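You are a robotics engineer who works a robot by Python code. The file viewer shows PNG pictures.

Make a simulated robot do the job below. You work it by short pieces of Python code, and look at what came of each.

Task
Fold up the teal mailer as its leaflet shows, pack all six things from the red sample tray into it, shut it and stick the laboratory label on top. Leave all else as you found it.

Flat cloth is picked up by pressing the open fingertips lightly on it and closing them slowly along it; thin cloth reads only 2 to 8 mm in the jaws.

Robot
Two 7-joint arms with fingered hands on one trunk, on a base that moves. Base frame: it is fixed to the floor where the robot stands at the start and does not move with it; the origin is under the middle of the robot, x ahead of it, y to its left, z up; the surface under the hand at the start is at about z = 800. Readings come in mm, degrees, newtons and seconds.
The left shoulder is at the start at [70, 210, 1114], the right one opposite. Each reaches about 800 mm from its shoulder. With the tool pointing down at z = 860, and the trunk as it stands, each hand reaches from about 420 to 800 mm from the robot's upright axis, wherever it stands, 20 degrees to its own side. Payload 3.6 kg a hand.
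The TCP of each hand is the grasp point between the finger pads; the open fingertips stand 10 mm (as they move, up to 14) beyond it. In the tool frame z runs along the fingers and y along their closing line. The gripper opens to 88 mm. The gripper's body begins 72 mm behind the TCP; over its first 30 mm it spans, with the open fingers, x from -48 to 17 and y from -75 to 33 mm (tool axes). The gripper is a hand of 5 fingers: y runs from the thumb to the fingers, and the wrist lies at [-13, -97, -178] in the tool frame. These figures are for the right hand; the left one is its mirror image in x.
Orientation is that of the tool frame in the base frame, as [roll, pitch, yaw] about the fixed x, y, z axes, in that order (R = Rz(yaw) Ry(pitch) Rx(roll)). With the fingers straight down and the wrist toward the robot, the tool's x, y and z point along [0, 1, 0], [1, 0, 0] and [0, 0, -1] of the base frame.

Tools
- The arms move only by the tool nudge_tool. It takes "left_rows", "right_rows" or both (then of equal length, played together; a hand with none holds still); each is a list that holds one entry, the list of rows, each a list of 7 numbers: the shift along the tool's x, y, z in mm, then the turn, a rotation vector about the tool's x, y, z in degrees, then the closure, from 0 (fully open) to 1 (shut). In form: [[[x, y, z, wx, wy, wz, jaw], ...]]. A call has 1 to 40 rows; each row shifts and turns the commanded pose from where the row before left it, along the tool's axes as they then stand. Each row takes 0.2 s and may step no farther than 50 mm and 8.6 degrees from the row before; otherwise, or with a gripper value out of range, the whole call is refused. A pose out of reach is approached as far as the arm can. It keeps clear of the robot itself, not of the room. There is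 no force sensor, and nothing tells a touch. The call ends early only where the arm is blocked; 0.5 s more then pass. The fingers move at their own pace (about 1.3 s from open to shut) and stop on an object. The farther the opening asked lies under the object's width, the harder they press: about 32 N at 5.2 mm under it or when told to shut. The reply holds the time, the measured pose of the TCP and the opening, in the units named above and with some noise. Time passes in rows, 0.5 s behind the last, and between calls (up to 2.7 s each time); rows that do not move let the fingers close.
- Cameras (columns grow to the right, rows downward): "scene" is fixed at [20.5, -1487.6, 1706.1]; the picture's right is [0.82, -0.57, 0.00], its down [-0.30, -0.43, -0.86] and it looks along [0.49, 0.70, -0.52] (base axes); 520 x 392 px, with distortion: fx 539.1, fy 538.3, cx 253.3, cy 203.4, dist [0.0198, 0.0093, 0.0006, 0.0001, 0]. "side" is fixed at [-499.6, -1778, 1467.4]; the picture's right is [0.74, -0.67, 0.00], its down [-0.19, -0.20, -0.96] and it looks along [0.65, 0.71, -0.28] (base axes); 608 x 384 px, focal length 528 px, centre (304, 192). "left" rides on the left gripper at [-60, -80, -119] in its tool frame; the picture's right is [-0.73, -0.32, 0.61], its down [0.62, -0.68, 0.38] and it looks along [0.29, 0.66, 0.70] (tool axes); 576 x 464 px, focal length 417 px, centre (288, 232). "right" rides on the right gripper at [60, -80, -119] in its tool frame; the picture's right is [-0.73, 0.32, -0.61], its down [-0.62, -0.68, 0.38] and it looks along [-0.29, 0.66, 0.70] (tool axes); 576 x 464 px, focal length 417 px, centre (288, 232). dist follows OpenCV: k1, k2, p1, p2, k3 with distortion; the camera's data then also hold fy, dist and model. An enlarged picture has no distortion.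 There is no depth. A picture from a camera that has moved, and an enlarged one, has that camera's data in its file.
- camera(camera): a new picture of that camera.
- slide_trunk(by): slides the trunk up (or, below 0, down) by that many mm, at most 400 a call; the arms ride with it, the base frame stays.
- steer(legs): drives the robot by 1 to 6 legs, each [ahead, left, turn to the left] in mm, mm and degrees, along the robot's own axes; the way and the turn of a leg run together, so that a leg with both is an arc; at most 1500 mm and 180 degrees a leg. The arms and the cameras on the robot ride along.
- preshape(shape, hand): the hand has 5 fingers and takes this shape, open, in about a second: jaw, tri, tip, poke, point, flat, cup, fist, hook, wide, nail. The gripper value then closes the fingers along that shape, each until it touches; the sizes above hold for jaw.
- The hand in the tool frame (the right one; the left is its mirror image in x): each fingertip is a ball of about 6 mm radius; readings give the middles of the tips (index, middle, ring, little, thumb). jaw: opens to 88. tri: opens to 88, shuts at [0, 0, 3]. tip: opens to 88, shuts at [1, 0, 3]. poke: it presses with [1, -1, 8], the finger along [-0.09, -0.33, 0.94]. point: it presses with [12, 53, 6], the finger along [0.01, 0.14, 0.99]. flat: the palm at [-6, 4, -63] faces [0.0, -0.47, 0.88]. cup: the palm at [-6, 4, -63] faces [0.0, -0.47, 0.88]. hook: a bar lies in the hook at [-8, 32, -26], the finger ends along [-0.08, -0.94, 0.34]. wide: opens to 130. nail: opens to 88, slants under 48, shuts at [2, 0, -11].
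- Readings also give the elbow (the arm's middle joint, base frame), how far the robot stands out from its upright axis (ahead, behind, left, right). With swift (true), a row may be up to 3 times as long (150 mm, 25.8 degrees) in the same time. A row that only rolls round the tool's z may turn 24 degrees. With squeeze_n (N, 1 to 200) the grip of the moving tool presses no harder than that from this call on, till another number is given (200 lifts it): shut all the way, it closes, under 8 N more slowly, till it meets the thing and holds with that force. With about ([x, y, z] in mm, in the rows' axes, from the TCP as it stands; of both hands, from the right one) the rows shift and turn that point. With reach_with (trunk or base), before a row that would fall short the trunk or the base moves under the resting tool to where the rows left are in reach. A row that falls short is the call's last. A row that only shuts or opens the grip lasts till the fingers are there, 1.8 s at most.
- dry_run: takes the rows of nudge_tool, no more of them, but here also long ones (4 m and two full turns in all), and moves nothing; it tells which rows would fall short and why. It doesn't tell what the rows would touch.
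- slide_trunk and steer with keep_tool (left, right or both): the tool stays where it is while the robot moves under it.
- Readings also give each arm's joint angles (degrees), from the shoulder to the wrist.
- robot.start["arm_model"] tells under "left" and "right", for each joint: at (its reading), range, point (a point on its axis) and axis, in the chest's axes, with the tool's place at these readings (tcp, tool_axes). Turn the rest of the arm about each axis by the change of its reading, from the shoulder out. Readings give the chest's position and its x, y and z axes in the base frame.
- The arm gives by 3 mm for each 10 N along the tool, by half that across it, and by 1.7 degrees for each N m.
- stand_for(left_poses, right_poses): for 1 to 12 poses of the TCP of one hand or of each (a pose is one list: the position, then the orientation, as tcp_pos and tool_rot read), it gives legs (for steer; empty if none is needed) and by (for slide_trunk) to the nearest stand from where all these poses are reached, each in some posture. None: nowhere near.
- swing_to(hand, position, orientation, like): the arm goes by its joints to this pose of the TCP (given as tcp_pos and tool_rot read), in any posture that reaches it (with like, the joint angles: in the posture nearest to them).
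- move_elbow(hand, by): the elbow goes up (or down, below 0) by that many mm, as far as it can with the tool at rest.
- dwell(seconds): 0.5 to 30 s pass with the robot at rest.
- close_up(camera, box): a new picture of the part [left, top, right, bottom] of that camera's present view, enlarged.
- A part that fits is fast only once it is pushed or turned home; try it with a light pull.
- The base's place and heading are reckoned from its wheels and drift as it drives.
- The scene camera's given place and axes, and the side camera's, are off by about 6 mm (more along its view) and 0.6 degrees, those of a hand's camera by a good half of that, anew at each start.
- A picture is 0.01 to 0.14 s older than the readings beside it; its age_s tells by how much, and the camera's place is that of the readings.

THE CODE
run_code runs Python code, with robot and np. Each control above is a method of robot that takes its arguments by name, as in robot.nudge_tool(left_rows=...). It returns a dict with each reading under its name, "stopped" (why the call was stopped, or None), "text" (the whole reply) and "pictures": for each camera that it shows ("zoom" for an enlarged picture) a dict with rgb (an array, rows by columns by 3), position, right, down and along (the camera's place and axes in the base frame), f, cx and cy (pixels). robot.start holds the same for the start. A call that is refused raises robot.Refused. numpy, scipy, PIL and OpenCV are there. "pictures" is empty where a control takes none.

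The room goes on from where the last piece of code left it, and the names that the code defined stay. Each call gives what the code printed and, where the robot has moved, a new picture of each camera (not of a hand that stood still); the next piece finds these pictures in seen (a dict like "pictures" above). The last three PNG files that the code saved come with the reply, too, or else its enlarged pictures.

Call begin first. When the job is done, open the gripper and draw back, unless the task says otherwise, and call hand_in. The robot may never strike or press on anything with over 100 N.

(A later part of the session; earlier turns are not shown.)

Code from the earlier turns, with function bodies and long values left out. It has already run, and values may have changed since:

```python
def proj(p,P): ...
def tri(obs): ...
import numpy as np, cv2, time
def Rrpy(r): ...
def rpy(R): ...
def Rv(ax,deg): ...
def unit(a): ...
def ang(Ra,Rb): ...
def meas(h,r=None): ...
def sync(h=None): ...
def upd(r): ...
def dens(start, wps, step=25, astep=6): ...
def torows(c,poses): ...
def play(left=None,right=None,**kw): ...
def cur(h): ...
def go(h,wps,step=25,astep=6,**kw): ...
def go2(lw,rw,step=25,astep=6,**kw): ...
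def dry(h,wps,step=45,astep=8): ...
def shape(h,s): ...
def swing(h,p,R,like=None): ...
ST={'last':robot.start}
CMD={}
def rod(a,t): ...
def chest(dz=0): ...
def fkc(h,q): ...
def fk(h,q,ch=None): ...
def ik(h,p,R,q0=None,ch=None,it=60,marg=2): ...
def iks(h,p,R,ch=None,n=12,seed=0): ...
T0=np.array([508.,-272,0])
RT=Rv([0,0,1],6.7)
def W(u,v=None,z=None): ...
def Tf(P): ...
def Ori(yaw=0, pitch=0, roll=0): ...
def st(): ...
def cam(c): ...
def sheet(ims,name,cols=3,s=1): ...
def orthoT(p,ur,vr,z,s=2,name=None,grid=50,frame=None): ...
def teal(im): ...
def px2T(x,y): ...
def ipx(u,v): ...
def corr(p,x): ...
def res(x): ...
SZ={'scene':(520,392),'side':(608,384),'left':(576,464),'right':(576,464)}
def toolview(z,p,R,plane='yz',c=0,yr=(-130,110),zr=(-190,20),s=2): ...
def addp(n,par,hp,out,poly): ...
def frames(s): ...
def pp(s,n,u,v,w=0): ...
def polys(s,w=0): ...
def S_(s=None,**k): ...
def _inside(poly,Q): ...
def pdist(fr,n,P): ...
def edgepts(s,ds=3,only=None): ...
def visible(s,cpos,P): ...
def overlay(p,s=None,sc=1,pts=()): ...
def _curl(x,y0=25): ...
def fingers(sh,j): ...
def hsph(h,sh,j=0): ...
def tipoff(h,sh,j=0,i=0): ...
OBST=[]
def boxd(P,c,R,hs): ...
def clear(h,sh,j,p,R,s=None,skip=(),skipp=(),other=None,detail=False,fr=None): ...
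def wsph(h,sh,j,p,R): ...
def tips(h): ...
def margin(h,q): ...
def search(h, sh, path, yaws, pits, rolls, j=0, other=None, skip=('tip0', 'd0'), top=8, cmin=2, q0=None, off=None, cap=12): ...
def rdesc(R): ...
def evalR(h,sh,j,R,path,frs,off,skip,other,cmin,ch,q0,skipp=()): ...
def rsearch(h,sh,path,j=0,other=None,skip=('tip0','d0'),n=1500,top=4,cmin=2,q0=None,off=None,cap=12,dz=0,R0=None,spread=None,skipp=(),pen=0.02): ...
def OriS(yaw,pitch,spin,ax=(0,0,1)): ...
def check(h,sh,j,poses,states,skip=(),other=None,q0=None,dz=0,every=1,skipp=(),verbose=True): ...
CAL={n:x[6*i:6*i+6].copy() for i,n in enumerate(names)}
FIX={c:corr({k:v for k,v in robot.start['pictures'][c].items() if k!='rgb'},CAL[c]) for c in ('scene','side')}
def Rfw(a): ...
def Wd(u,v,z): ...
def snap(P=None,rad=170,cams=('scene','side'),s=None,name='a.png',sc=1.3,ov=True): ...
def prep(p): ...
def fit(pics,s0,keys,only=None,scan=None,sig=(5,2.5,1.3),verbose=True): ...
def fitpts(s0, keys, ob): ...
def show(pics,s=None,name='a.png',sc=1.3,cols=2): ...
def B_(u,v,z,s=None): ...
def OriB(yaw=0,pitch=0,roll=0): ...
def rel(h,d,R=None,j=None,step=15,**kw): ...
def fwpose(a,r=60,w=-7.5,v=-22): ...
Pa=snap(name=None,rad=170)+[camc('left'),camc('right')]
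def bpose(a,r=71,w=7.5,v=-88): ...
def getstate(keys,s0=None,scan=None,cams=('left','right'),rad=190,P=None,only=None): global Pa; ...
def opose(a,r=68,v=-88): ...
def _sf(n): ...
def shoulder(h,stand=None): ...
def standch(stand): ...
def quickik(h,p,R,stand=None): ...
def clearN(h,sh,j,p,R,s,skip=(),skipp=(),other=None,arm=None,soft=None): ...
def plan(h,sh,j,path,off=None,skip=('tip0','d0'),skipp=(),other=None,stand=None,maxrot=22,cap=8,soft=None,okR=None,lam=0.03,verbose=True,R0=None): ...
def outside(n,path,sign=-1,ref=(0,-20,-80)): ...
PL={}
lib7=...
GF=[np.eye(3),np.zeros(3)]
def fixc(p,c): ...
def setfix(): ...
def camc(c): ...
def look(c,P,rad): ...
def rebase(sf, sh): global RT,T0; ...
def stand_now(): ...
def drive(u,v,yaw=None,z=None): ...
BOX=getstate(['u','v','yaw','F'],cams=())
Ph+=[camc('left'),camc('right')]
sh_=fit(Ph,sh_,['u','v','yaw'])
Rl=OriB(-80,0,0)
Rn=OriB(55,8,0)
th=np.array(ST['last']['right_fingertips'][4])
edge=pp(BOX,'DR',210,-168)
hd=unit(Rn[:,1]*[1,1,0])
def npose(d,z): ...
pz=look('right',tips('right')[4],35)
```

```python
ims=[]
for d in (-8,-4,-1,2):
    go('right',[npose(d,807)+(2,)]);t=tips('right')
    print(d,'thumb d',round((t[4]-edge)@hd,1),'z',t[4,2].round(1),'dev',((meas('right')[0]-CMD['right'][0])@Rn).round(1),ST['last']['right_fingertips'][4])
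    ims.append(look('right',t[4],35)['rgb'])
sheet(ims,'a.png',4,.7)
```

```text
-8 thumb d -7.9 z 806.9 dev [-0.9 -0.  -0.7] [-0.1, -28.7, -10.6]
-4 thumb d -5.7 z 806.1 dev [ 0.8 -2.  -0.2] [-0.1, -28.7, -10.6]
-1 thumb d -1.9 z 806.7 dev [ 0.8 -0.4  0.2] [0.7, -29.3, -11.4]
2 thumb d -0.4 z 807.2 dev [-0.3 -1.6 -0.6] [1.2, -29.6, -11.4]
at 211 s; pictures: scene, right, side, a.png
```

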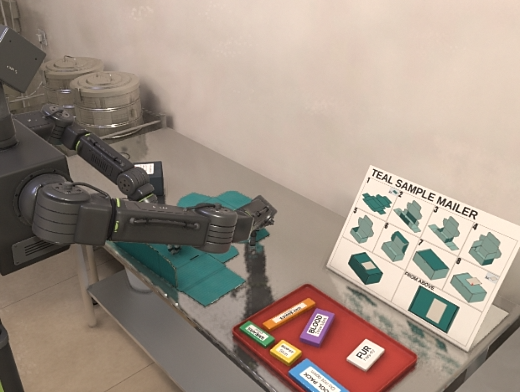

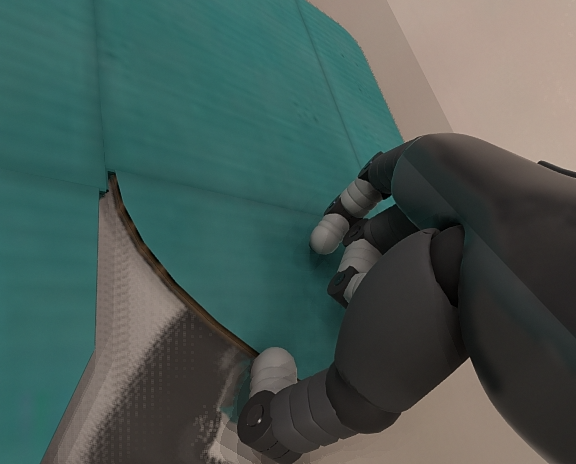

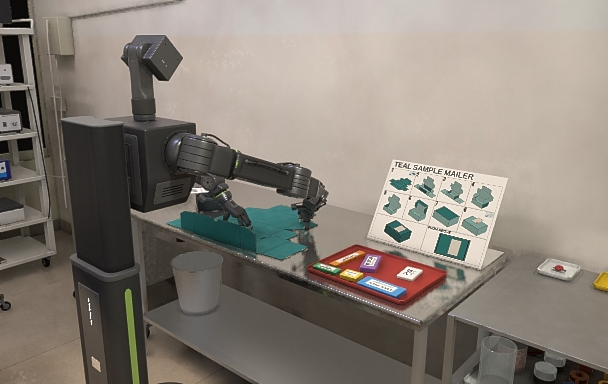

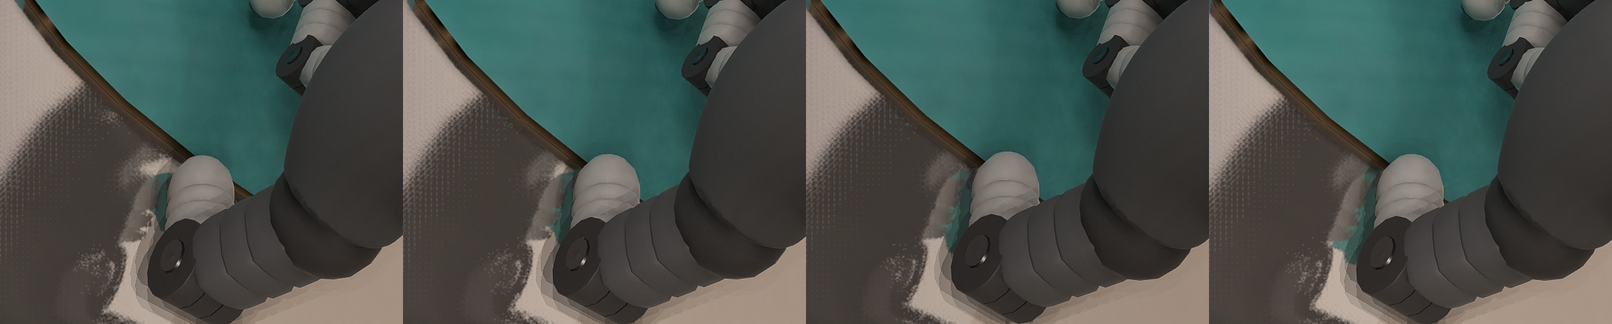

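```python
ims=[]
for d,z in ((3,812),(4,820),(4,830)):
    go('right',[npose(d,z)+(2,)]);t=tips('right')
    print(d,'thumb d',round((t[4]-edge)@hd,1),'z',t[4,2].round(1),'dev',((meas('right')[0]-CMD['right'][0])@Rn).round(1),ST['last']['right_fingertips'][4])
    ims.append(look('right',t[4],35)['rgb'])
sheet(ims,'a.png',4,.7)
```

```text
3 thumb d 3.8 z 809.8 dev [ 1.2 -0.7  2.7] [0.1, -27.6, -12.0]
4 thumb d 5.0 z 819.5 dev [-0.2  1.5  1.6] [1.1, -29.3, -12.5]
4 thumb d 4.3 z 829.3 dev [1.3 0.7 1.8] [1.1, -29.3, -12.5]
at 217 s; pictures: scene, right, left, side, a.png
```

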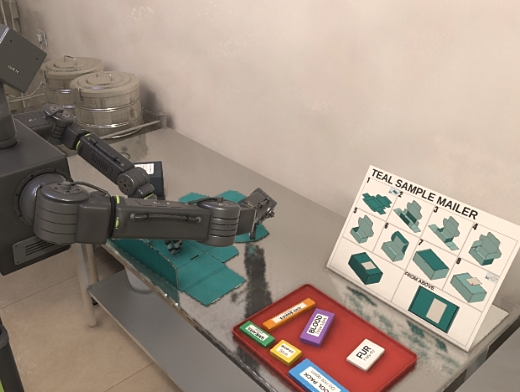

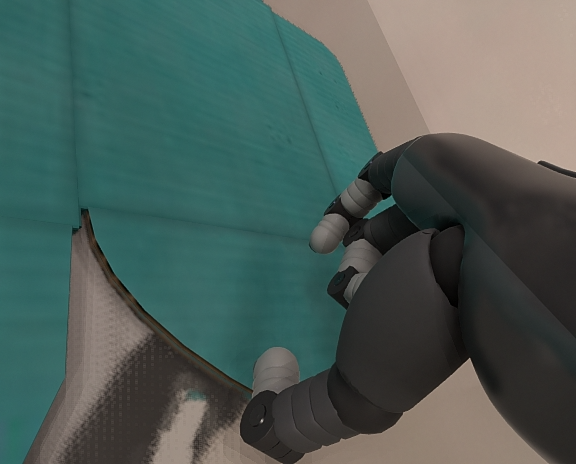

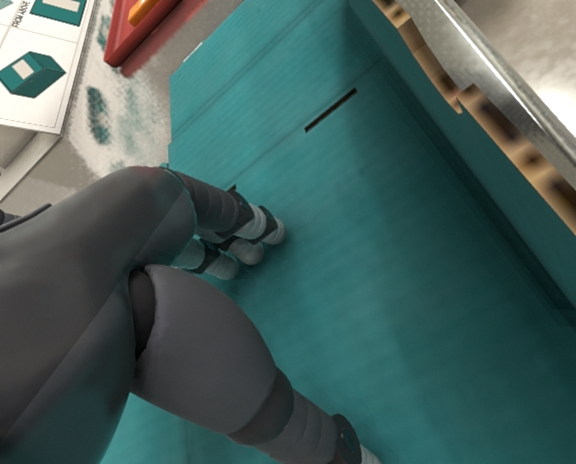

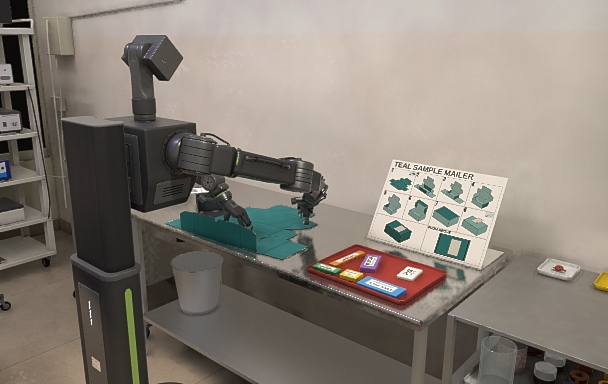

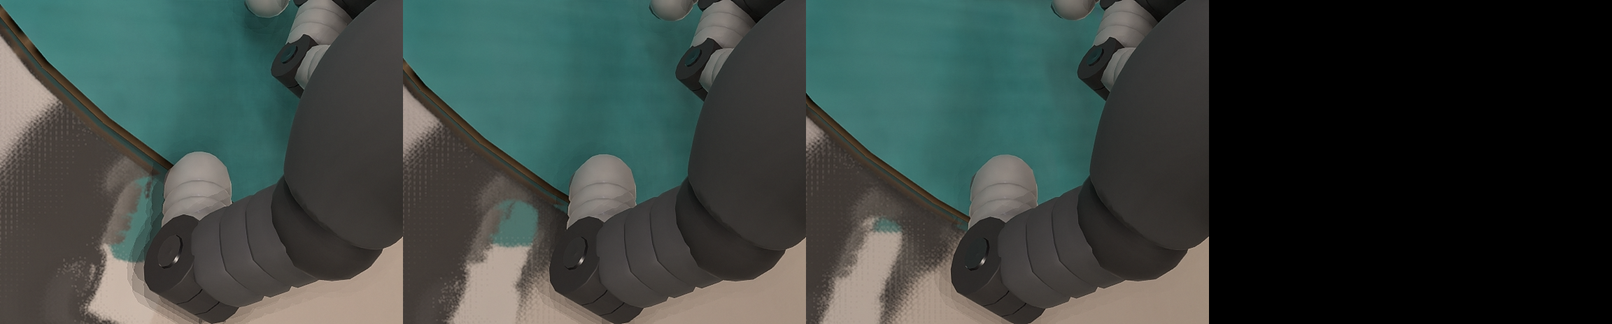

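```python
BOX=getstate(['u','v','yaw','DR'],S_(DR=1))
edge=pp(BOX,'DR',210,-168);print(Tf(edge))
go('right',[npose(-14,826),npose(-14,812)+(6,),npose(-14,807)+(3,)])
ims=[]
for d,z in ((-6,807),(-2,807),(1,807),(2,811)):
    go('right',[npose(d,z)+(2,)]);t=tips('right')
    print(d,'thumb d',round((t[4]-edge)@hd,1),'z',t[4,2].round(1),'dev',((meas('right')[0]-CMD['right'][0])@Rn).round(1),ST['last']['right_fingertips'][4])
    ims.append(look('right',t[4],35)['rgb'])
sheet(ims,'a.png',4,.7)
```

```text
{'u': 8.4, 'v': -1.61, 'yaw': 4.88, 'DR': -6.64} 1429
[ 231.9  -150.73  794.45]
-6 thumb d -7.1 z 807.1 dev [ 0.1 -1.  -0.6] [1.3, -28.9, -11.1]
-2 thumb d -2.4 z 805.4 dev [ 2.2 -0.5  1.2] [1.3, -28.9, -11.1]
1 thumb d 2.4 z 806.4 dev [ 0.7 -0.4  0.4] [0.0, -27.1, -11.0]
2 thumb d 3.4 z 809.7 dev [0.8 0.3 2.3] [0.1, -27.9, -12.3]
at 224 s; pictures: scene, right, left, side, a.png
```

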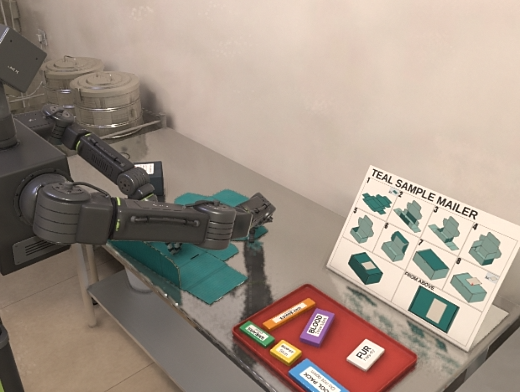

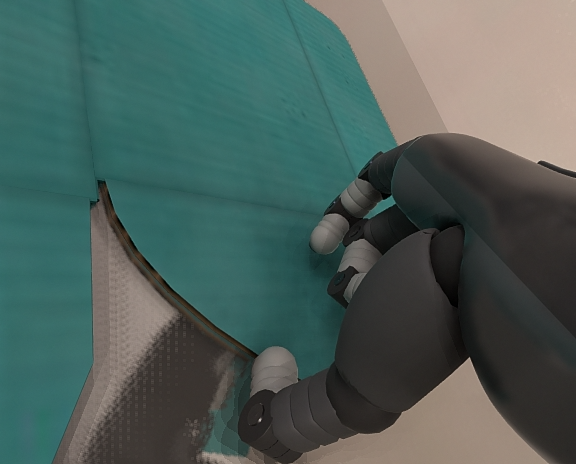

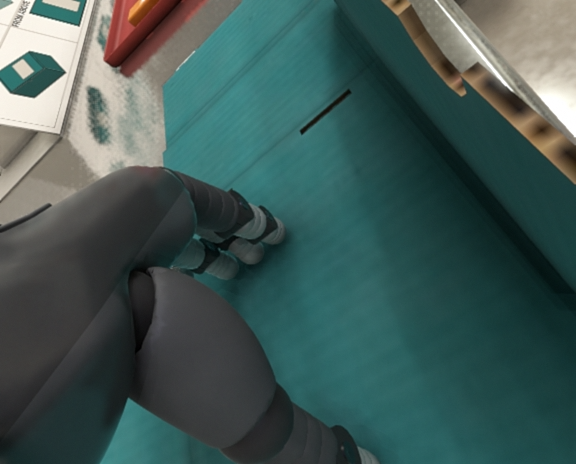

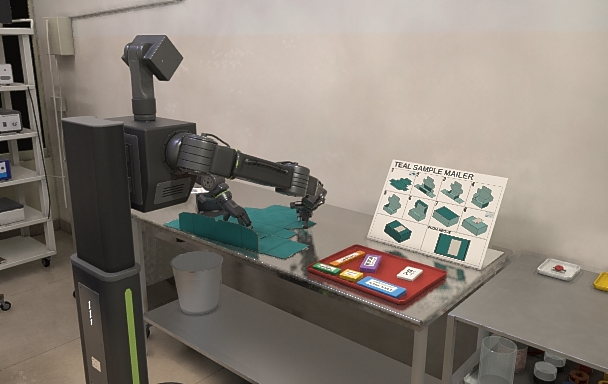

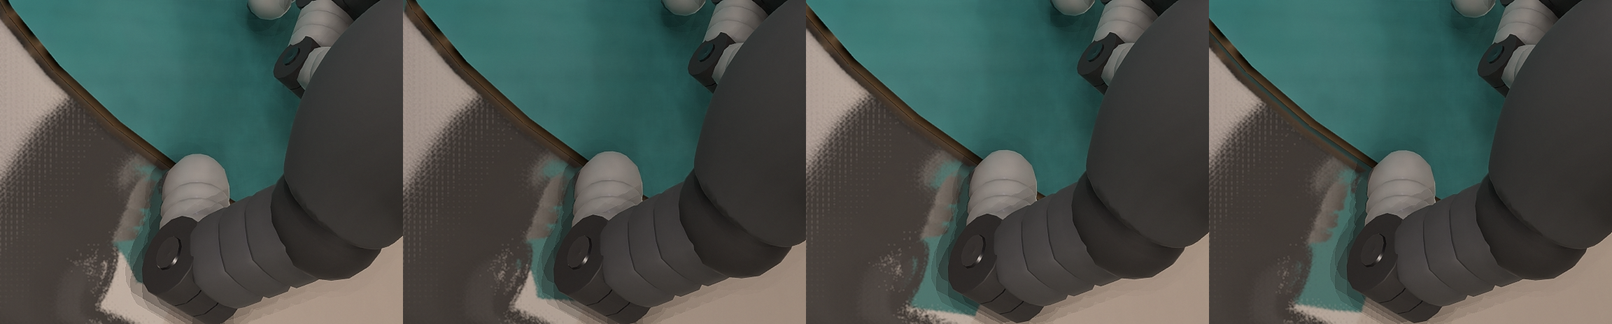

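```python
ims=[]
for d,z in ((6,816),(10,822),(13,828)):
    go('right',[npose(d,z)+(3,)]);t=tips('right')
    print(d,'thumb d',round((t[4]-edge)@hd,1),'z',t[4,2].round(1),'dev',((meas('right')[0]-CMD['right'][0])@Rn).round(1),ST['last']['right_fingertips'][4])
    ims.append(look('right',t[4],35)['rgb'])
sheet(ims,'a.png',4,.7)
```

```text
6 thumb d 6.2 z 816.9 dev [-0.1  0.7  0.1] [-0.3, -29.1, -12.5]
10 thumb d 11.3 z 819.8 dev [1.2 0.8 2.1] [0.5, -28.6, -11.3]
13 thumb d 13.5 z 826.8 dev [0.6 0.2 1.1] [0.5, -28.6, -11.3]
at 230 s; pictures: scene, right, side, a.png
```

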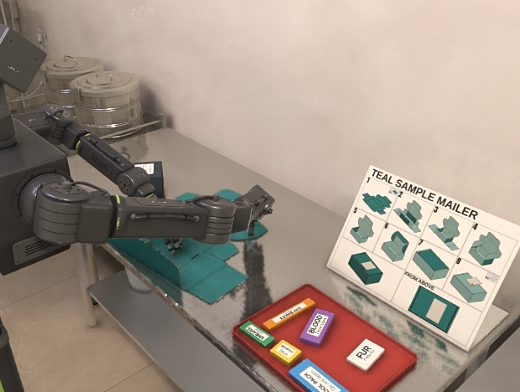

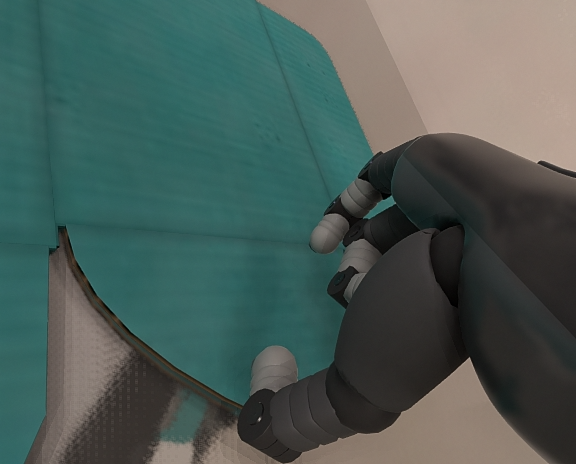

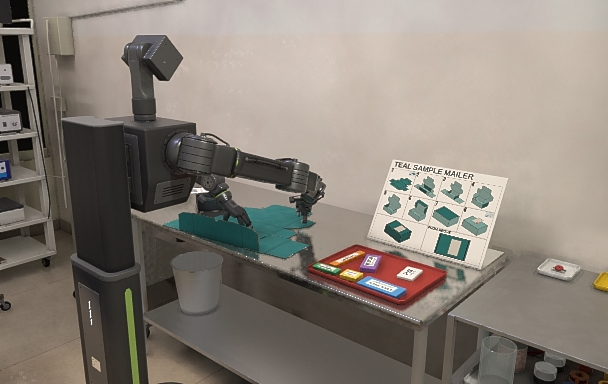

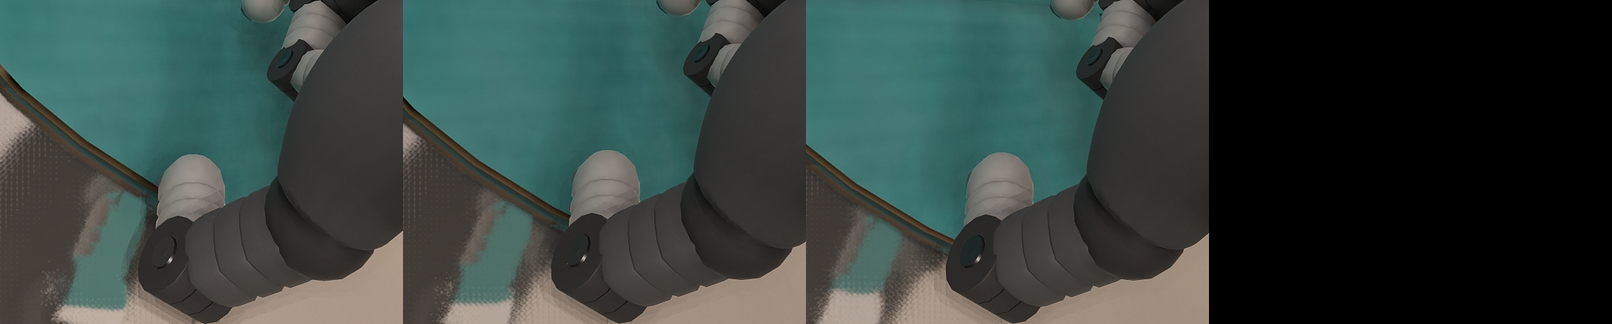

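```python
go('right',[(CMD['right'][0]+Wd(-30,-90,90),None,0.5)]);shape('right','point')
# turn the blank back square with the pressing hand
BOX=getstate(['u','v','yaw','F'],S_(DR=0,yaw=6.5),cams=('left','right'))
p,R=CMD['left'];Rz=Rv([0,0,1],-BOX['yaw'])
go('left',[(p,Rz@R,0)],astep=1.2)
rel('left',(0,0,14));rel('left',(0,0,110),step=25)
BOX=getstate(['u','v','yaw','F'],S_(yaw=0),scan={'yaw':np.arange(-2,7,.5)},cams=('left','right'));show(Pa[:2])
print(stand_now())
for dz in (0,100):
  for pit in (0,15):
    R=OriB(0,pit,0);p=pp(BOX,'F',-77-58,30)
    print(dz,pit,quickik('left',p[None],R[None],(-400,-62,1180+dz))[0],quickik('left',p[None]+[0,0,100],OriB(0,pit-12,0)[None],(-400,-62,1180+dz))[0])
```

```text
{'u': 6.87, 'v': -2.21, 'yaw': 7.31, 'F': 89.53} 1549
{'u': 6.3, 'v': -1.38, 'yaw': 7.34, 'F': 90.8} 1714
[-397.5  -67.  1181.5    0.9]
0 0 [-16.69] [-1.42]
0 15 [7.9] [-19.83]
100 0 [12.88] [-4.2]
100 15 [33.59] [-6.03]
at 241 s; pictures: scene, right, left, side, a.png
```

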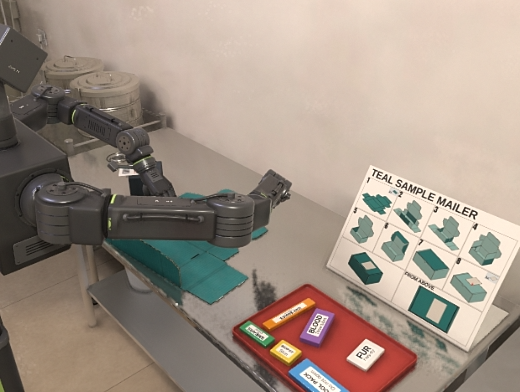

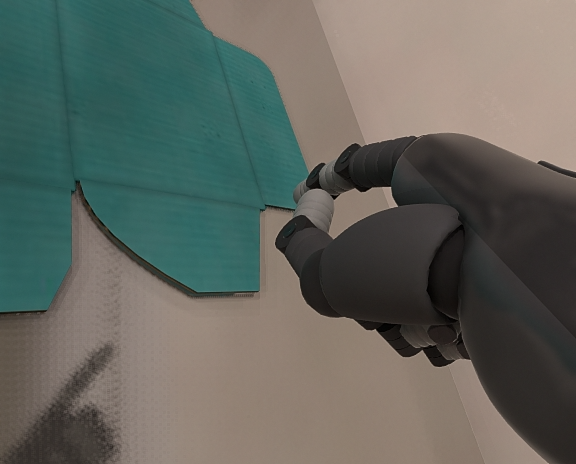

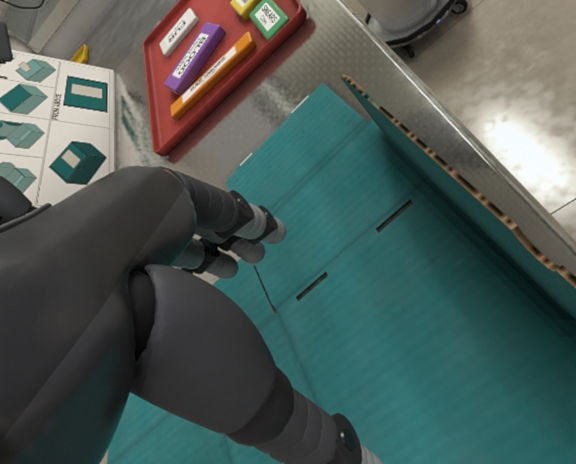

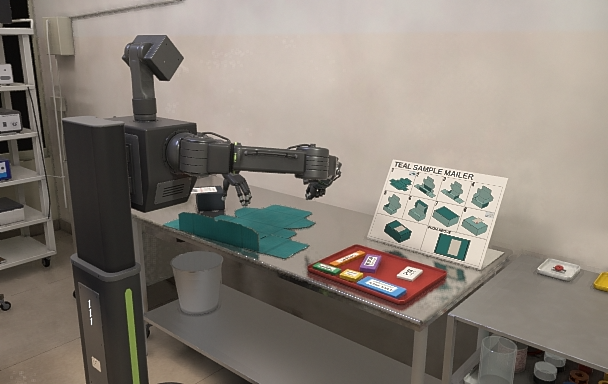

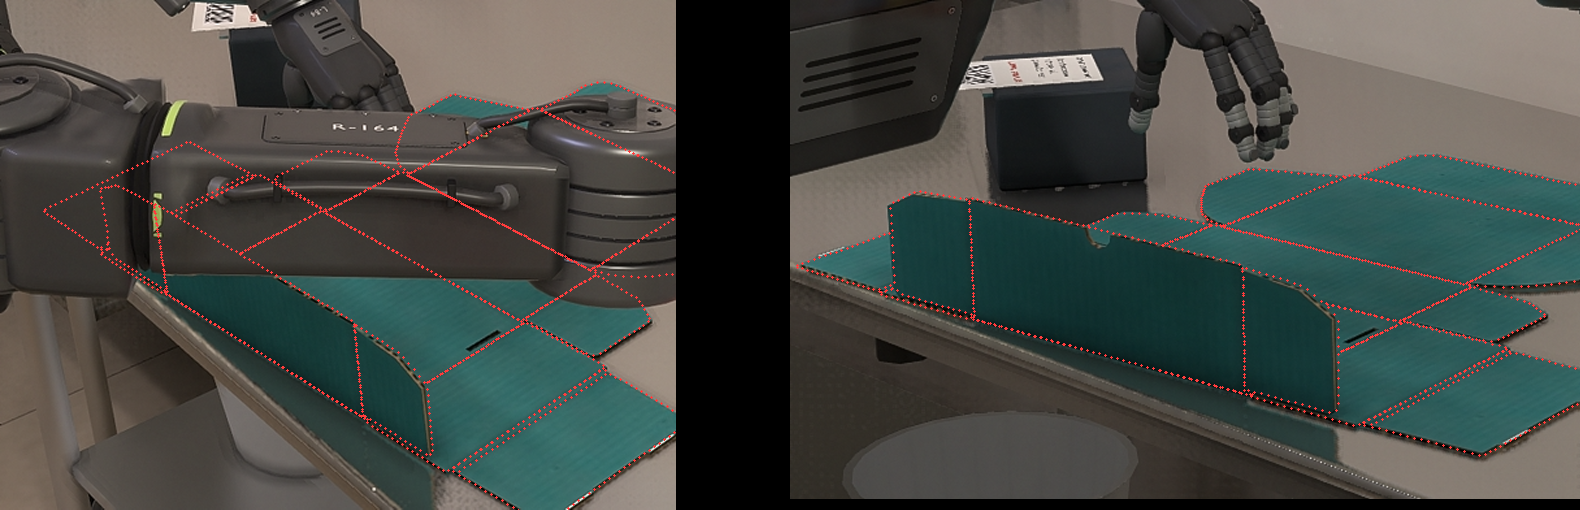

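```python
def tilt(s,pit,**k):
    # lifted at the front wall, far edge on the table
    a=np.radians(pit);d=(77*np.cos(a)-77)-60*np.sin(a)
    return S_(s,pit=pit,z=801.5+387*np.sin(a),u=s['u']+d*np.cos(np.radians(s['yaw'])),v=s['v']+d*np.sin(np.radians(s['yaw'])),**k)
S2=S_(yaw=0,u=6,v=-2)
for zt in (1180,1240):
  stand=(-398,-67,zt)
  out=[]
  for v in (-50,-30,30,60):
    for ro in range(-70,41,10):
      for pit in (0,10):
        ms=[]
        for s in (BOX,tilt(S2,10)):
            R=frames(s)['base'][0]@RT.T@Ori(0,pit,ro);p=pp(s,'F',-77-58,v)
            ms.append(min(quickik('left',p[None],R[None],stand)[0][0],2*clear('left','jaw',0.6,p,R,s)+10))
        out.append((round(min(ms)),v,ro,pit))
  print(zt,sorted(out)[::-1][:6])
  path=[(pp(tilt(S2,10),'DR',240,-205,-17),tilt(S2,10)),(pp(tilt(S2,10),'DR',240,-155,-15),tilt(S2,10))]+[(pp(S_(S2,B=a,DR=8),'DR',240,-155,-7.5),S_(S2,B=a,DR=8)) for a in (10,25,40,55)]
  for sh,i in (('point',0),('flat',1)):
    PL[zt,sh]=plan('right',sh,0,path,off=tipoff('right',sh,0,i),skip=('tip0','d0','tip1','d1','tip2','d2'),stand=stand,maxrot=20)
```

```text
1180 [(-1, 60, -50, 0), (-1, -50, -30, 0), (-2, -30, -20, 0), (-3, -50, -20, 0), (-3, -50, -40, 0), (-4, 30, -50, 0)]
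right point 0 clear [6, 1, 2, 3, 3, 3] reach [17, 17, 4, 6, 6, 6] rot [6, 12, 10, 8, 5]
     z[0.52, 0.81, 0.26] y[-0.11, 0.36, -0.93] -> z[0.32, 0.67, 0.67] y[0.1, 0.68, -0.72] -> z[0.14, 0.61, 0.78] y[0.07, 0.78, -0.62]
right flat 0 clear [7, 3, -4, -1, 1, 2] reach [14, 10, -8, -3, 1, 4] rot [7, 10, 15, 15, 14]
     z[0.16, 0.35, -0.93] y[0.45, 0.81, 0.38] -> z[0.32, 0.6, -0.73] y[0.09, 0.75, 0.65] -> z[0.52, 0.71, -0.47] y[-0.34, 0.68, 0.65]
1240 [(11, -50, -20, 0), (10, -50, -30, 0), (10, -50, -40, 0), (8, -30, -20, 0), (8, -30, -40, 0), (7, 60, -40, 0)]
right point 0 clear [6, 3, 1, 2, 2, 1] reach [12, 13, 3, 3, 4, 3] rot [4, 17, 13, 11, 8]
     z[0.82, 0.54, 0.2] y[-0.23, 0.62, -0.75] -> z[0.56, 0.47, 0.68] y[0.12, 0.77, -0.63] -> z[0.27, 0.51, 0.82] y[0.12, 0.83, -0.55]
right flat 0 clear [6, -5, -3, -1, 0, 0] reach [13, 5, -3, -1, 1, 4] rot [9, 10, 10, 9, 6]
     z[0.77, 0.45, 0.46] y[0.11, 0.62, -0.78] -> z[0.74, 0.25, 0.62] y[0.03, 0.91, -0.41] -> z[0.65, 0.28, 0.71] y[-0.13, 0.96, -0.26]
at 241 s; pictures: none, as the robot has not moved
```

```python
for stand in [(-400,-150,1220,25),(-420,-130,1200,35)]:
  out=[]
  for v in (-50,-30,30,60):
    for ro in range(-70,41,10):
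      for pit in (0,10):
        ms=[]
        for s in (BOX,tilt(S2,10)):
            R=frames(s)['base'][0]@RT.T@Ori(0,pit,ro);p=pp(s,'F',-77-58,v)
            ms.append(min(quickik('left',p[None],R[None],stand)[0][0],2*clear('left','jaw',0.6,p,R,s)+10))
        out.append((round(min(ms)),v,ro,pit))
  print(stand,sorted(out)[::-1][:8])
  path=[(pp(tilt(S2,10),'DR',240,-205,-17),tilt(S2,10)),(pp(tilt(S2,10),'DR',240,-155,-15),tilt(S2,10))]+[(pp(S_(S2,B=a,DR=8),'DR',240,-155,-7.5),S_(S2,B=a,DR=8)) for a in (10,25,40,55)]
  PL[stand,'lift']=plan('right','point',0,path,skip=('tip0','d0'),stand=stand,maxrot=20)
  for sh,j,vv,i in [('jaw',.6,-122,0),('point',0,-120,0),('flat',0,-105,1)]:
    path=[(pp(S_(S2,B=a),'B',77+66,vv,-8),S_(S2,B=a)) for a in (30,45,60,75,95,115,135)]
    PL[stand,sh]=plan('right',sh,j,path,off=tipoff('right',sh,j,i),skip=('tip0','d0','tip1','d1','tip2','d2'),stand=stand,maxrot=25)
  for R,sh,p in [(Ori(-80),'jaw',W(10,-10,812)),(Ori(-88,17),'flat',W(0,40,810)-Ori(-88,17)@tipoff('left','flat',0,1))]:
    print(sh,quickik('left',p[None],R[None],stand)[0])
```

```text
(-400, -150, 1220, 25) [(37, 60, -30, 0), (35, 30, -30, 0), (34, 60, -20, 0), (33, -50, -30, 0), (32, 30, -20, 0), (32, -30, -30, 0), (25, 60, -10, 0), (25, -30, -20, 0)]
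right point 0 clear [6, 1, 2, 4, 4, 4] reach [32, 31, 14, 9, 8, 8] rot [6, 14, 12, 6, 4]
     z[0.51, 0.82, 0.25] y[-0.18, 0.38, -0.91] -> z[0.23, 0.7, 0.68] y[-0.0, 0.7, -0.71] -> z[0.06, 0.65, 0.76] y[-0.02, 0.76, -0.65]
right jaw 0.6 clear [3, 5, 7, 9, 9, 9, 7] reach [35, 39, 45, 51, 59, 64, 59] rot [8, 10, 10, 11, 9, 9]
     z[-0.66, 0.68, -0.32] y[0.59, 0.2, -0.78] -> z[-0.66, 0.58, -0.48] y[0.75, 0.45, -0.48] -> z[-0.54, 0.36, -0.76] y[0.73, 0.65, -0.21]
right point 0 clear [0, 0, 2, 6, 8, 8, 8] reach [2, 19, 4, 13, 17, 23, 26] rot [8, 13, 5, 3, 1, 0]
     z[-0.53, 0.82, 0.22] y[-0.05, 0.23, -0.97] -> z[-0.47, 0.85, 0.23] y[-0.14, 0.19, -0.97] -> z[-0.5, 0.84, 0.18] y[-0.09, 0.16, -0.98]
right flat 0 clear [-2, 1, 4, 6, 9, 8, 7] reach [-4, 3, 8, 13, 17, 21, 24] rot [9, 8, 9, 6, 5, 4]
     z[0.07, 0.55, -0.83] y[-0.61, 0.69, 0.4] -> z[0.16, 0.47, -0.87] y[-0.86, 0.5, 0.11] -> z[0.19, 0.34, -0.92] y[-0.94, 0.34, -0.07]
jaw [39.45]
flat [12.23]
(-420, -130, 1200, 35) [(38, 60, -20, 0), (38, 60, -30, 0), (37, 30, -30, 0), (37, -30, -30, 0), (36, -50, -30, 0), (34, 30, -20, 0), (31, 60, -20, 10), (29, 30, -20, 10)]
right point 0 clear [6, 2, 2, 3, 3, 3] reach [27, 27, 9, 7, 6, 6] rot [5, 14, 9, 6, 5]
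     z[0.53, 0.82, 0.23] y[-0.33, 0.45, -0.83] -> z[0.33, 0.7, 0.63] y[-0.17, 0.71, -0.69] -> z[0.16, 0.69, 0.7] y[-0.17, 0.72, -0.67]
right jaw 0.6 clear [3, 5, 7, 9, 9, 9, 7] reach [37, 37, 42, 48, 55, 60, 52] rot [8, 10, 10, 11, 9, 9]
     z[-0.66, 0.68, -0.32] y[0.59, 0.2, -0.78] -> z[-0.66, 0.58, -0.48] y[0.75, 0.45, -0.48] -> z[-0.54, 0.36, -0.76] y[0.73, 0.65, -0.21]
right point 0 clear [0, 0, 0, 5, 8, 8, 8] reach [0, 19, 31, 13, 16, 19, 22] rot [10, 8, 16, 1, 1, 0]
     z[-0.59, 0.79, 0.2] y[-0.0, 0.24, -0.97] -> z[-0.55, 0.82, 0.16] y[0.0, 0.2, -0.98] -> z[-0.55, 0.81, 0.18] y[-0.02, 0.21, -0.98]
right flat 0 clear [-2, 1, 4, 6, 9, 8, 7] reach [-3, 3, 8, 13, 18, 21, 24] rot [9, 9, 9, 6, 6, 5]
     z[0.06, 0.55, -0.83] y[-0.61, 0.68, 0.4] -> z[0.17, 0.48, -0.86] y[-0.86, 0.5, 0.11] -> z[0.19, 0.34, -0.92] y[-0.94, 0.34, -0.07]
jaw [22.28]
flat [-0.1]
at 241 s; pictures: none, as the robot has not moved
```

```python
stand=(-400,-150,1220,25)
for pit in (12,15):
  sT=tilt(S2,pit)
  for j,vv in ((.45,-124),(.65,-124)):
    t35=pp(S_(S2,B=40),'B',77+66,vv,-8)
    path=[(t35+Wd(35,-75,0),sT),(t35+Wd(20,-40,0),sT),(t35,[sT,S_(S2,B=40)])]+[(pp(S_(S2,B=a),'B',77+66,vv,-8),S_(S2,B=a)) for a in (55,70,85,100,118,135)]
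    print(pit,j,Tf(t35).round(),Tf(pp(sT,'B',143,vv)).round())
    PL[pit,j]=plan('right','jaw',j,path,skip=('tip0','d0','tip1','d1','tip2','d2'),stand=stand,maxrot=20)
```

```text
12 0.45 [ 139. -126.  838.] [ 132. -126.  852.]
right jaw 0.45 clear [8, 7, 2, 6, 8, 9, 9, 8, 7] reach [24, 29, 33, 38, 42, 49, 57, 63, 56] rot [1, 6, 10, 11, 11, 10, 11, 10]
     z[-0.56, 0.82, -0.11] y[0.54, 0.26, -0.8] -> z[-0.68, 0.67, -0.29] y[0.68, 0.44, -0.58] -> z[-0.55, 0.33, -0.77] y[0.73, 0.63, -0.25]
12 0.65 [ 139. -126.  838.] [ 132. -126.  852.]
right jaw 0.65 clear [8, 8, 3, 7, 8, 9, 9, 8, 7] reach [32, 39, 45, 50, 55, 60, 67, 59, 52] rot [1, 3, 12, 14, 11, 11, 10, 8]
     z[-0.48, 0.86, -0.2] y[0.57, 0.13, -0.81] -> z[-0.59, 0.7, -0.4] y[0.77, 0.33, -0.55] -> z[-0.46, 0.4, -0.79] y[0.8, 0.57, -0.17]
15 0.45 [ 139. -126.  838.] [ 126. -126.  865.]
right jaw 0.45 clear [9, 8, 4, 6, 8, 9, 9, 8, 7] reach [26, 33, 38, 38, 43, 51, 59, 61, 54] rot [1, 2, 11, 12, 12, 12, 11, 9]
     z[-0.53, 0.84, -0.11] y[0.53, 0.23, -0.82] -> z[-0.67, 0.69, -0.27] y[0.67, 0.41, -0.61] -> z[-0.52, 0.36, -0.78] y[0.76, 0.62, -0.22]
15 0.65 [ 139. -126.  838.] [ 126. -126.  865.]
right jaw 0.65 clear [9, 8, 2, 8, 8, 8, 6, 7, 7] reach [16, 17, 16, 18, 22, 23, 23, 26, 30] rot [3, 6, 17, 12, 12, 10, 10, 9]
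     z[-0.6, 0.79, -0.12] y[0.36, 0.13, -0.92] -> z[-0.83, 0.53, -0.2] y[0.48, 0.47, -0.74] -> z[-0.81, 0.0, -0.59] y[0.46, 0.62, -0.63]
at 241 s; pictures: none, as the robot has not moved
```

```python
shape('right','jaw')
upd(robot.slide_trunk(by=40));sync()
drive(-400,-150,25,1220);st()
go2([(W(-50,70,1000),Ori(-20,5),0)],[(W(40,-190,990),Ori(45,5),0)]);st()
Ph=[camc('left'),camc('right')]
go2([(W(-30,40,960),Ori(-50,0),0)],[(W(120,-230,960),Ori(75,5),0)]);st()
Ph+=[camc('left'),camc('right')]
sh_=fit(Ph,BOX,['u','v','yaw'],scan={'yaw':BOX['yaw']+np.arange(-3,3.1,.5)},sig=(9,5,2.5,1.3));show(Ph,sh_,sc=.8,cols=4)
rebase(BOX,sh_)
```

```text
stand [-399.6 -149.3 1221.8   25.3]
left jaw T [-48.2  70.5 968.8] dev [0. 0. 0.] 0.0 gap 84.7 q [90, 46, -104, 117, 95, -42, -19]
right jaw T [226.3 -15.4 948.7] dev [0. 0. 0.] 0.0 gap 80.7 q [84, 41, -101, 75, 118, -35, -40]
OFF right [ 7.9  9.3 -2.2] 1.5
t: 249.4
left_tcp_pos: [453.7, -208.4, 998.8]
left_tool_rot: [174.8, -0.2, 75.9]
left_finger_gap: 84.7
left_shape: jaw
left_fingertips: [[-4.9, 48.9, 1.8], [8.0, 50.1, 3.6], [23.0, 50.5, -0.1], [36.0, 46.5, -16.6], [0.2, -51.2, 1.4]]
left_joint angles: [87.1, 49.2, -99.0, 134.2, 47.8, -53.5, 53.1]
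left_elbow: [151.9, 46.5, 1207.3]
right_tcp_pos: [576.7, -448.4, 987.8]
right_tool_rot: [175.0, 0.0, 142.4]
right_finger_gap: 80.7
right_shape: jaw
right_fingertips: [[4.9, 48.4, 2.4], [-8.6, 50.5, 2.5], [-23.5, 49.7, 0.2], [-36.1, 46.6, -15.2], [0.1, -50.8, 1.0]]
right_joint angles: [100.4, 82.5, -117.9, 143.9, 41.3, -50.2, 57.2]
right_elbow: [506.3, -830.5, 1219.8]
right hand out of reach, approa
Traceback (most recent call last):
  File "code51", line 5, in <module>
    go2([(W(-50,70,1000),Ori(-20,5),0)],[(W(40,-190,990),Ori(45,5),0)]);st()
    ~~~^^^^^^^^^^^^^^^^^^^^^^^^^^^^^^^^^^^^^^^^^^^^^^^^^^^^^^^^^^^^^^^^
RuntimeError: move ended short
at 249 s; pictures: scene, right, left, side
```

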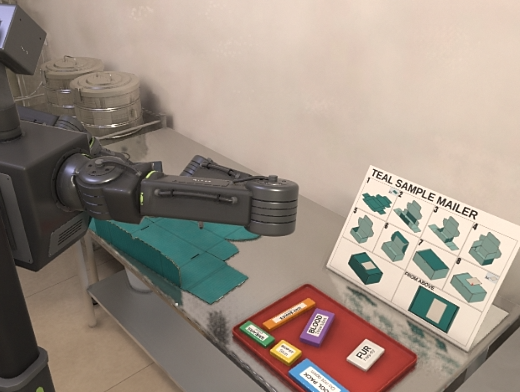

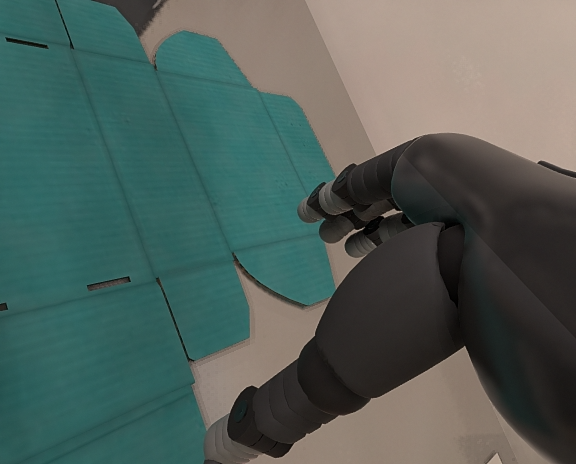

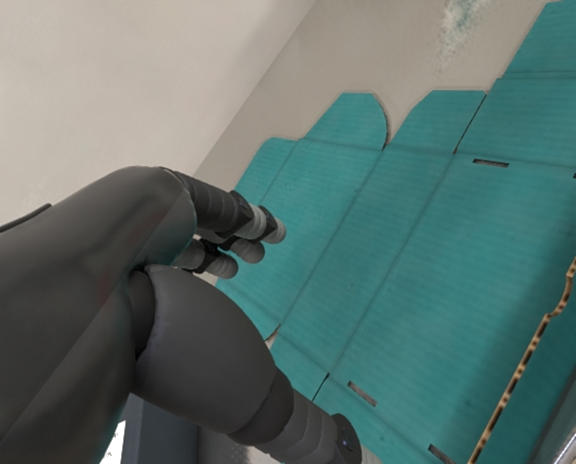

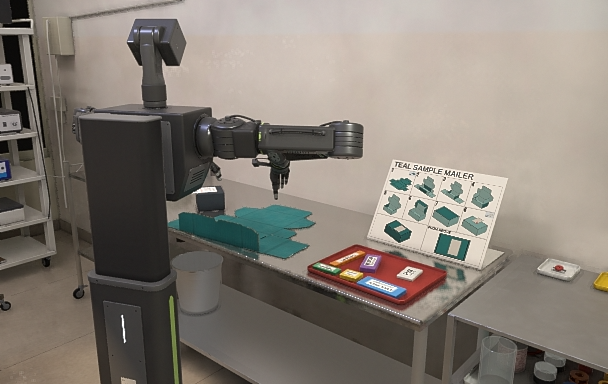

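```python
upd(robot.dwell(seconds=.5));sync()
Ph=[camc('left'),camc('right')]
go2([(W(-30,40,960),Ori(-50,0),0)],[(W(140,-230,960),Ori(75,5),0)]);st()
Ph+=[camc('left'),camc('right')]
sh_=fit(Ph,BOX,['u','v','yaw'],scan={'yaw':BOX['yaw']+np.arange(-3,3.1,.5)},sig=(9,5,2.5,1.3));show(Ph,sh_,sc=.8,cols=4)
rebase(BOX,sh_)
```

```text
left jaw T [-31.6  39.1 960.1] dev [-1.6 -0.9  0.1] 0.1 gap 84.7 q [89, 39, -106, 118, 78, -39, 7]
right jaw T [ 136.8 -229.   961.5] dev [-3.2  1.   1.5] 0.5 gap 80.7 q [99, 83, -117, 112, 108, -34, -35]
{'u': 3.38, 'v': 1.15, 'yaw': 8.39} 1859
drift -2.9 2.5 1.05
at 255 s; pictures: scene, right, left, side, a.png
```

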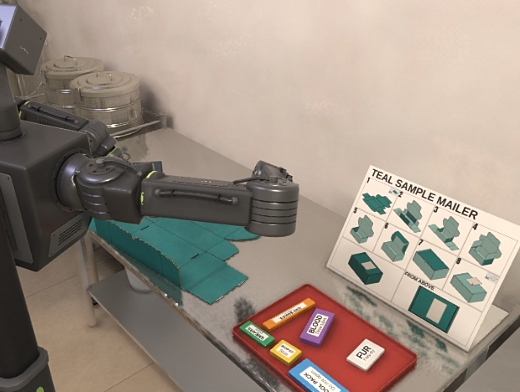

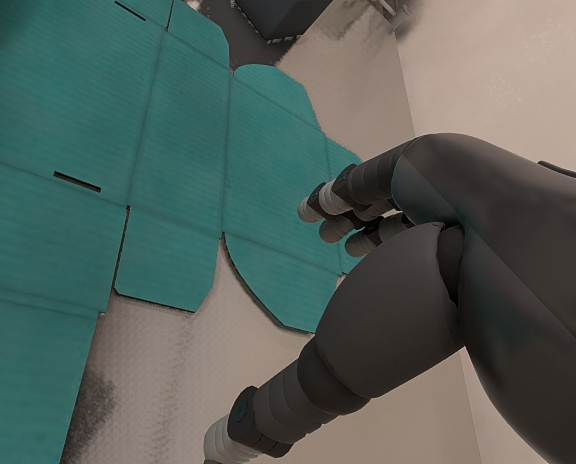

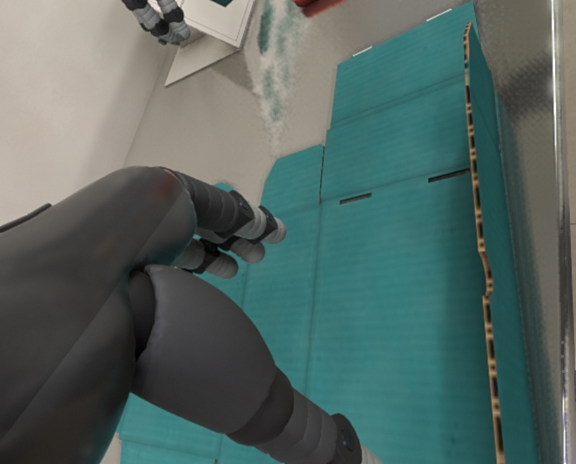

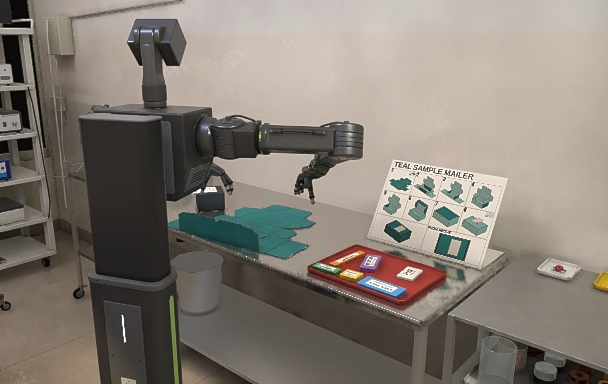

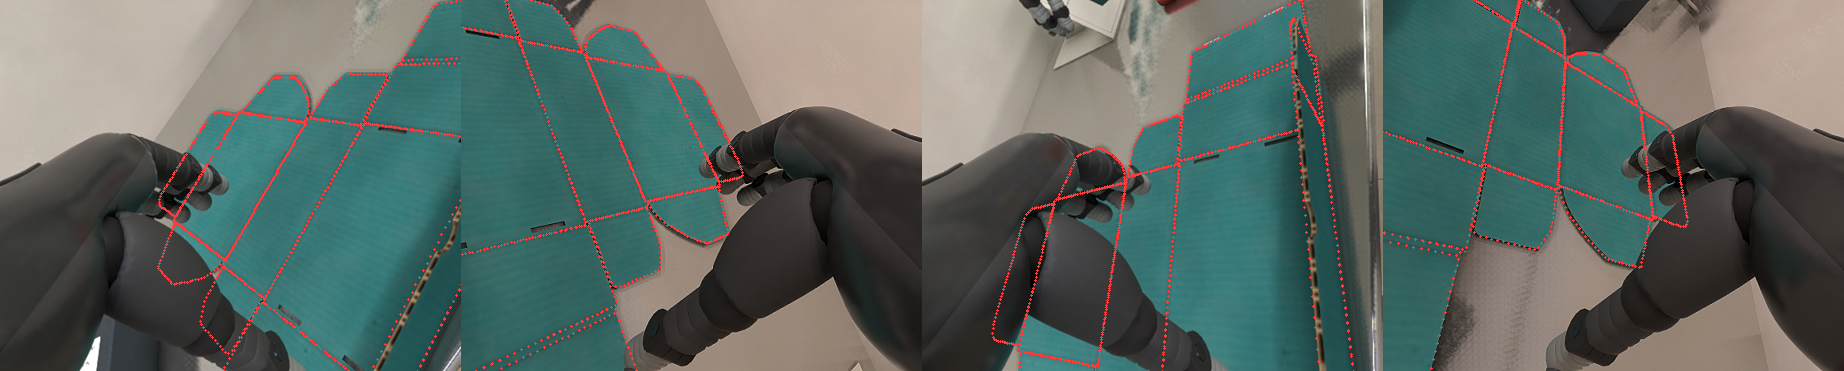

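```python
def gpose(s,v=28,r=58,ro=-20,pit=0,j=1):
    return (pp(s,'F',-77-r,v),frames(s)['F'][0]@Rv([0,1,0],-90)@RT.T@Ori(0,pit,ro),j)
print(rdesc(gpose(BOX)[1]),BOX)
g=gpose(BOX,j=.5)
print(dry('left',[(g[0]+[0,0,60],g[1]),g,gpose(tilt(S2,12))]))
go('left',[(g[0]+[0,0,60]+Wd(0,20,0),g[1],.5),g+(12,)])
r=go('left',[(None,None,1)],squeeze_n=15);upd(robot.dwell(seconds=.6));st();print(ST['last']['left_fingertips'])
s_a=tilt(BOX,3)
go('left',[gpose(s_a)],step=6)
go('left',[gpose(tilt(S_(yaw=BOX['yaw']*(1-t),u=BOX['u'],v=BOX['v']),3)) for t in np.linspace(0,1,8)[1:]],step=8)
S2=S_(yaw=0)
s1=getstate(['u','v','yaw','pit','z','F','B'],tilt(S2,3),scan={'yaw':np.arange(-2,8,.5)});show(Pa,s1,sc=1)
```

```text
z[0.03, -0.34, -0.94] y[0.99, 0.13, -0.01] {'u': 6.3, 'v': -1.38, 'z': 801.5, 'yaw': 7.34, 'F': 90.8, 'pit': 0, 'FL': 0, 'FR': 0, 'DR': 0}
every row is in reach
left fingertips at the last pose, as now bent (base frame): [[479.0, -253.0, 945.0], [477.0, -241.0, 938.0], [475.0, -226.0, 937.0], [472.0, -209.0, 948.0], [381.0, -260.0, 966.0]]
left jaw T [-75.   16.1 861.2] dev [-2.2 -0.6  1.7] 0.5 gap 0.0 q [56, 43, -98, 128, 17, -58, 92]
right jaw T [ 135.5 -233.9  961.5] dev [-3.1  1.1  1.5] 0.5 gap 80.7 q [99, 83, -117, 112, 108, -34, -35]
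[[-5.7, 1.6, 4.5], [9.6, 1.9, 2.0], [23.0, 2.7, -0.6], [37.5, 0.8, -8.8], [-1.8, -8.7, 1.7]]
{'u': 1.38, 'v': 13.09, 'yaw': 8.81, 'pit': 4.1, 'z': 813.44, 'F': 88.76, 'B': 3.19} 1801
at 268 s; pictures: scene, left, side, a.png
```

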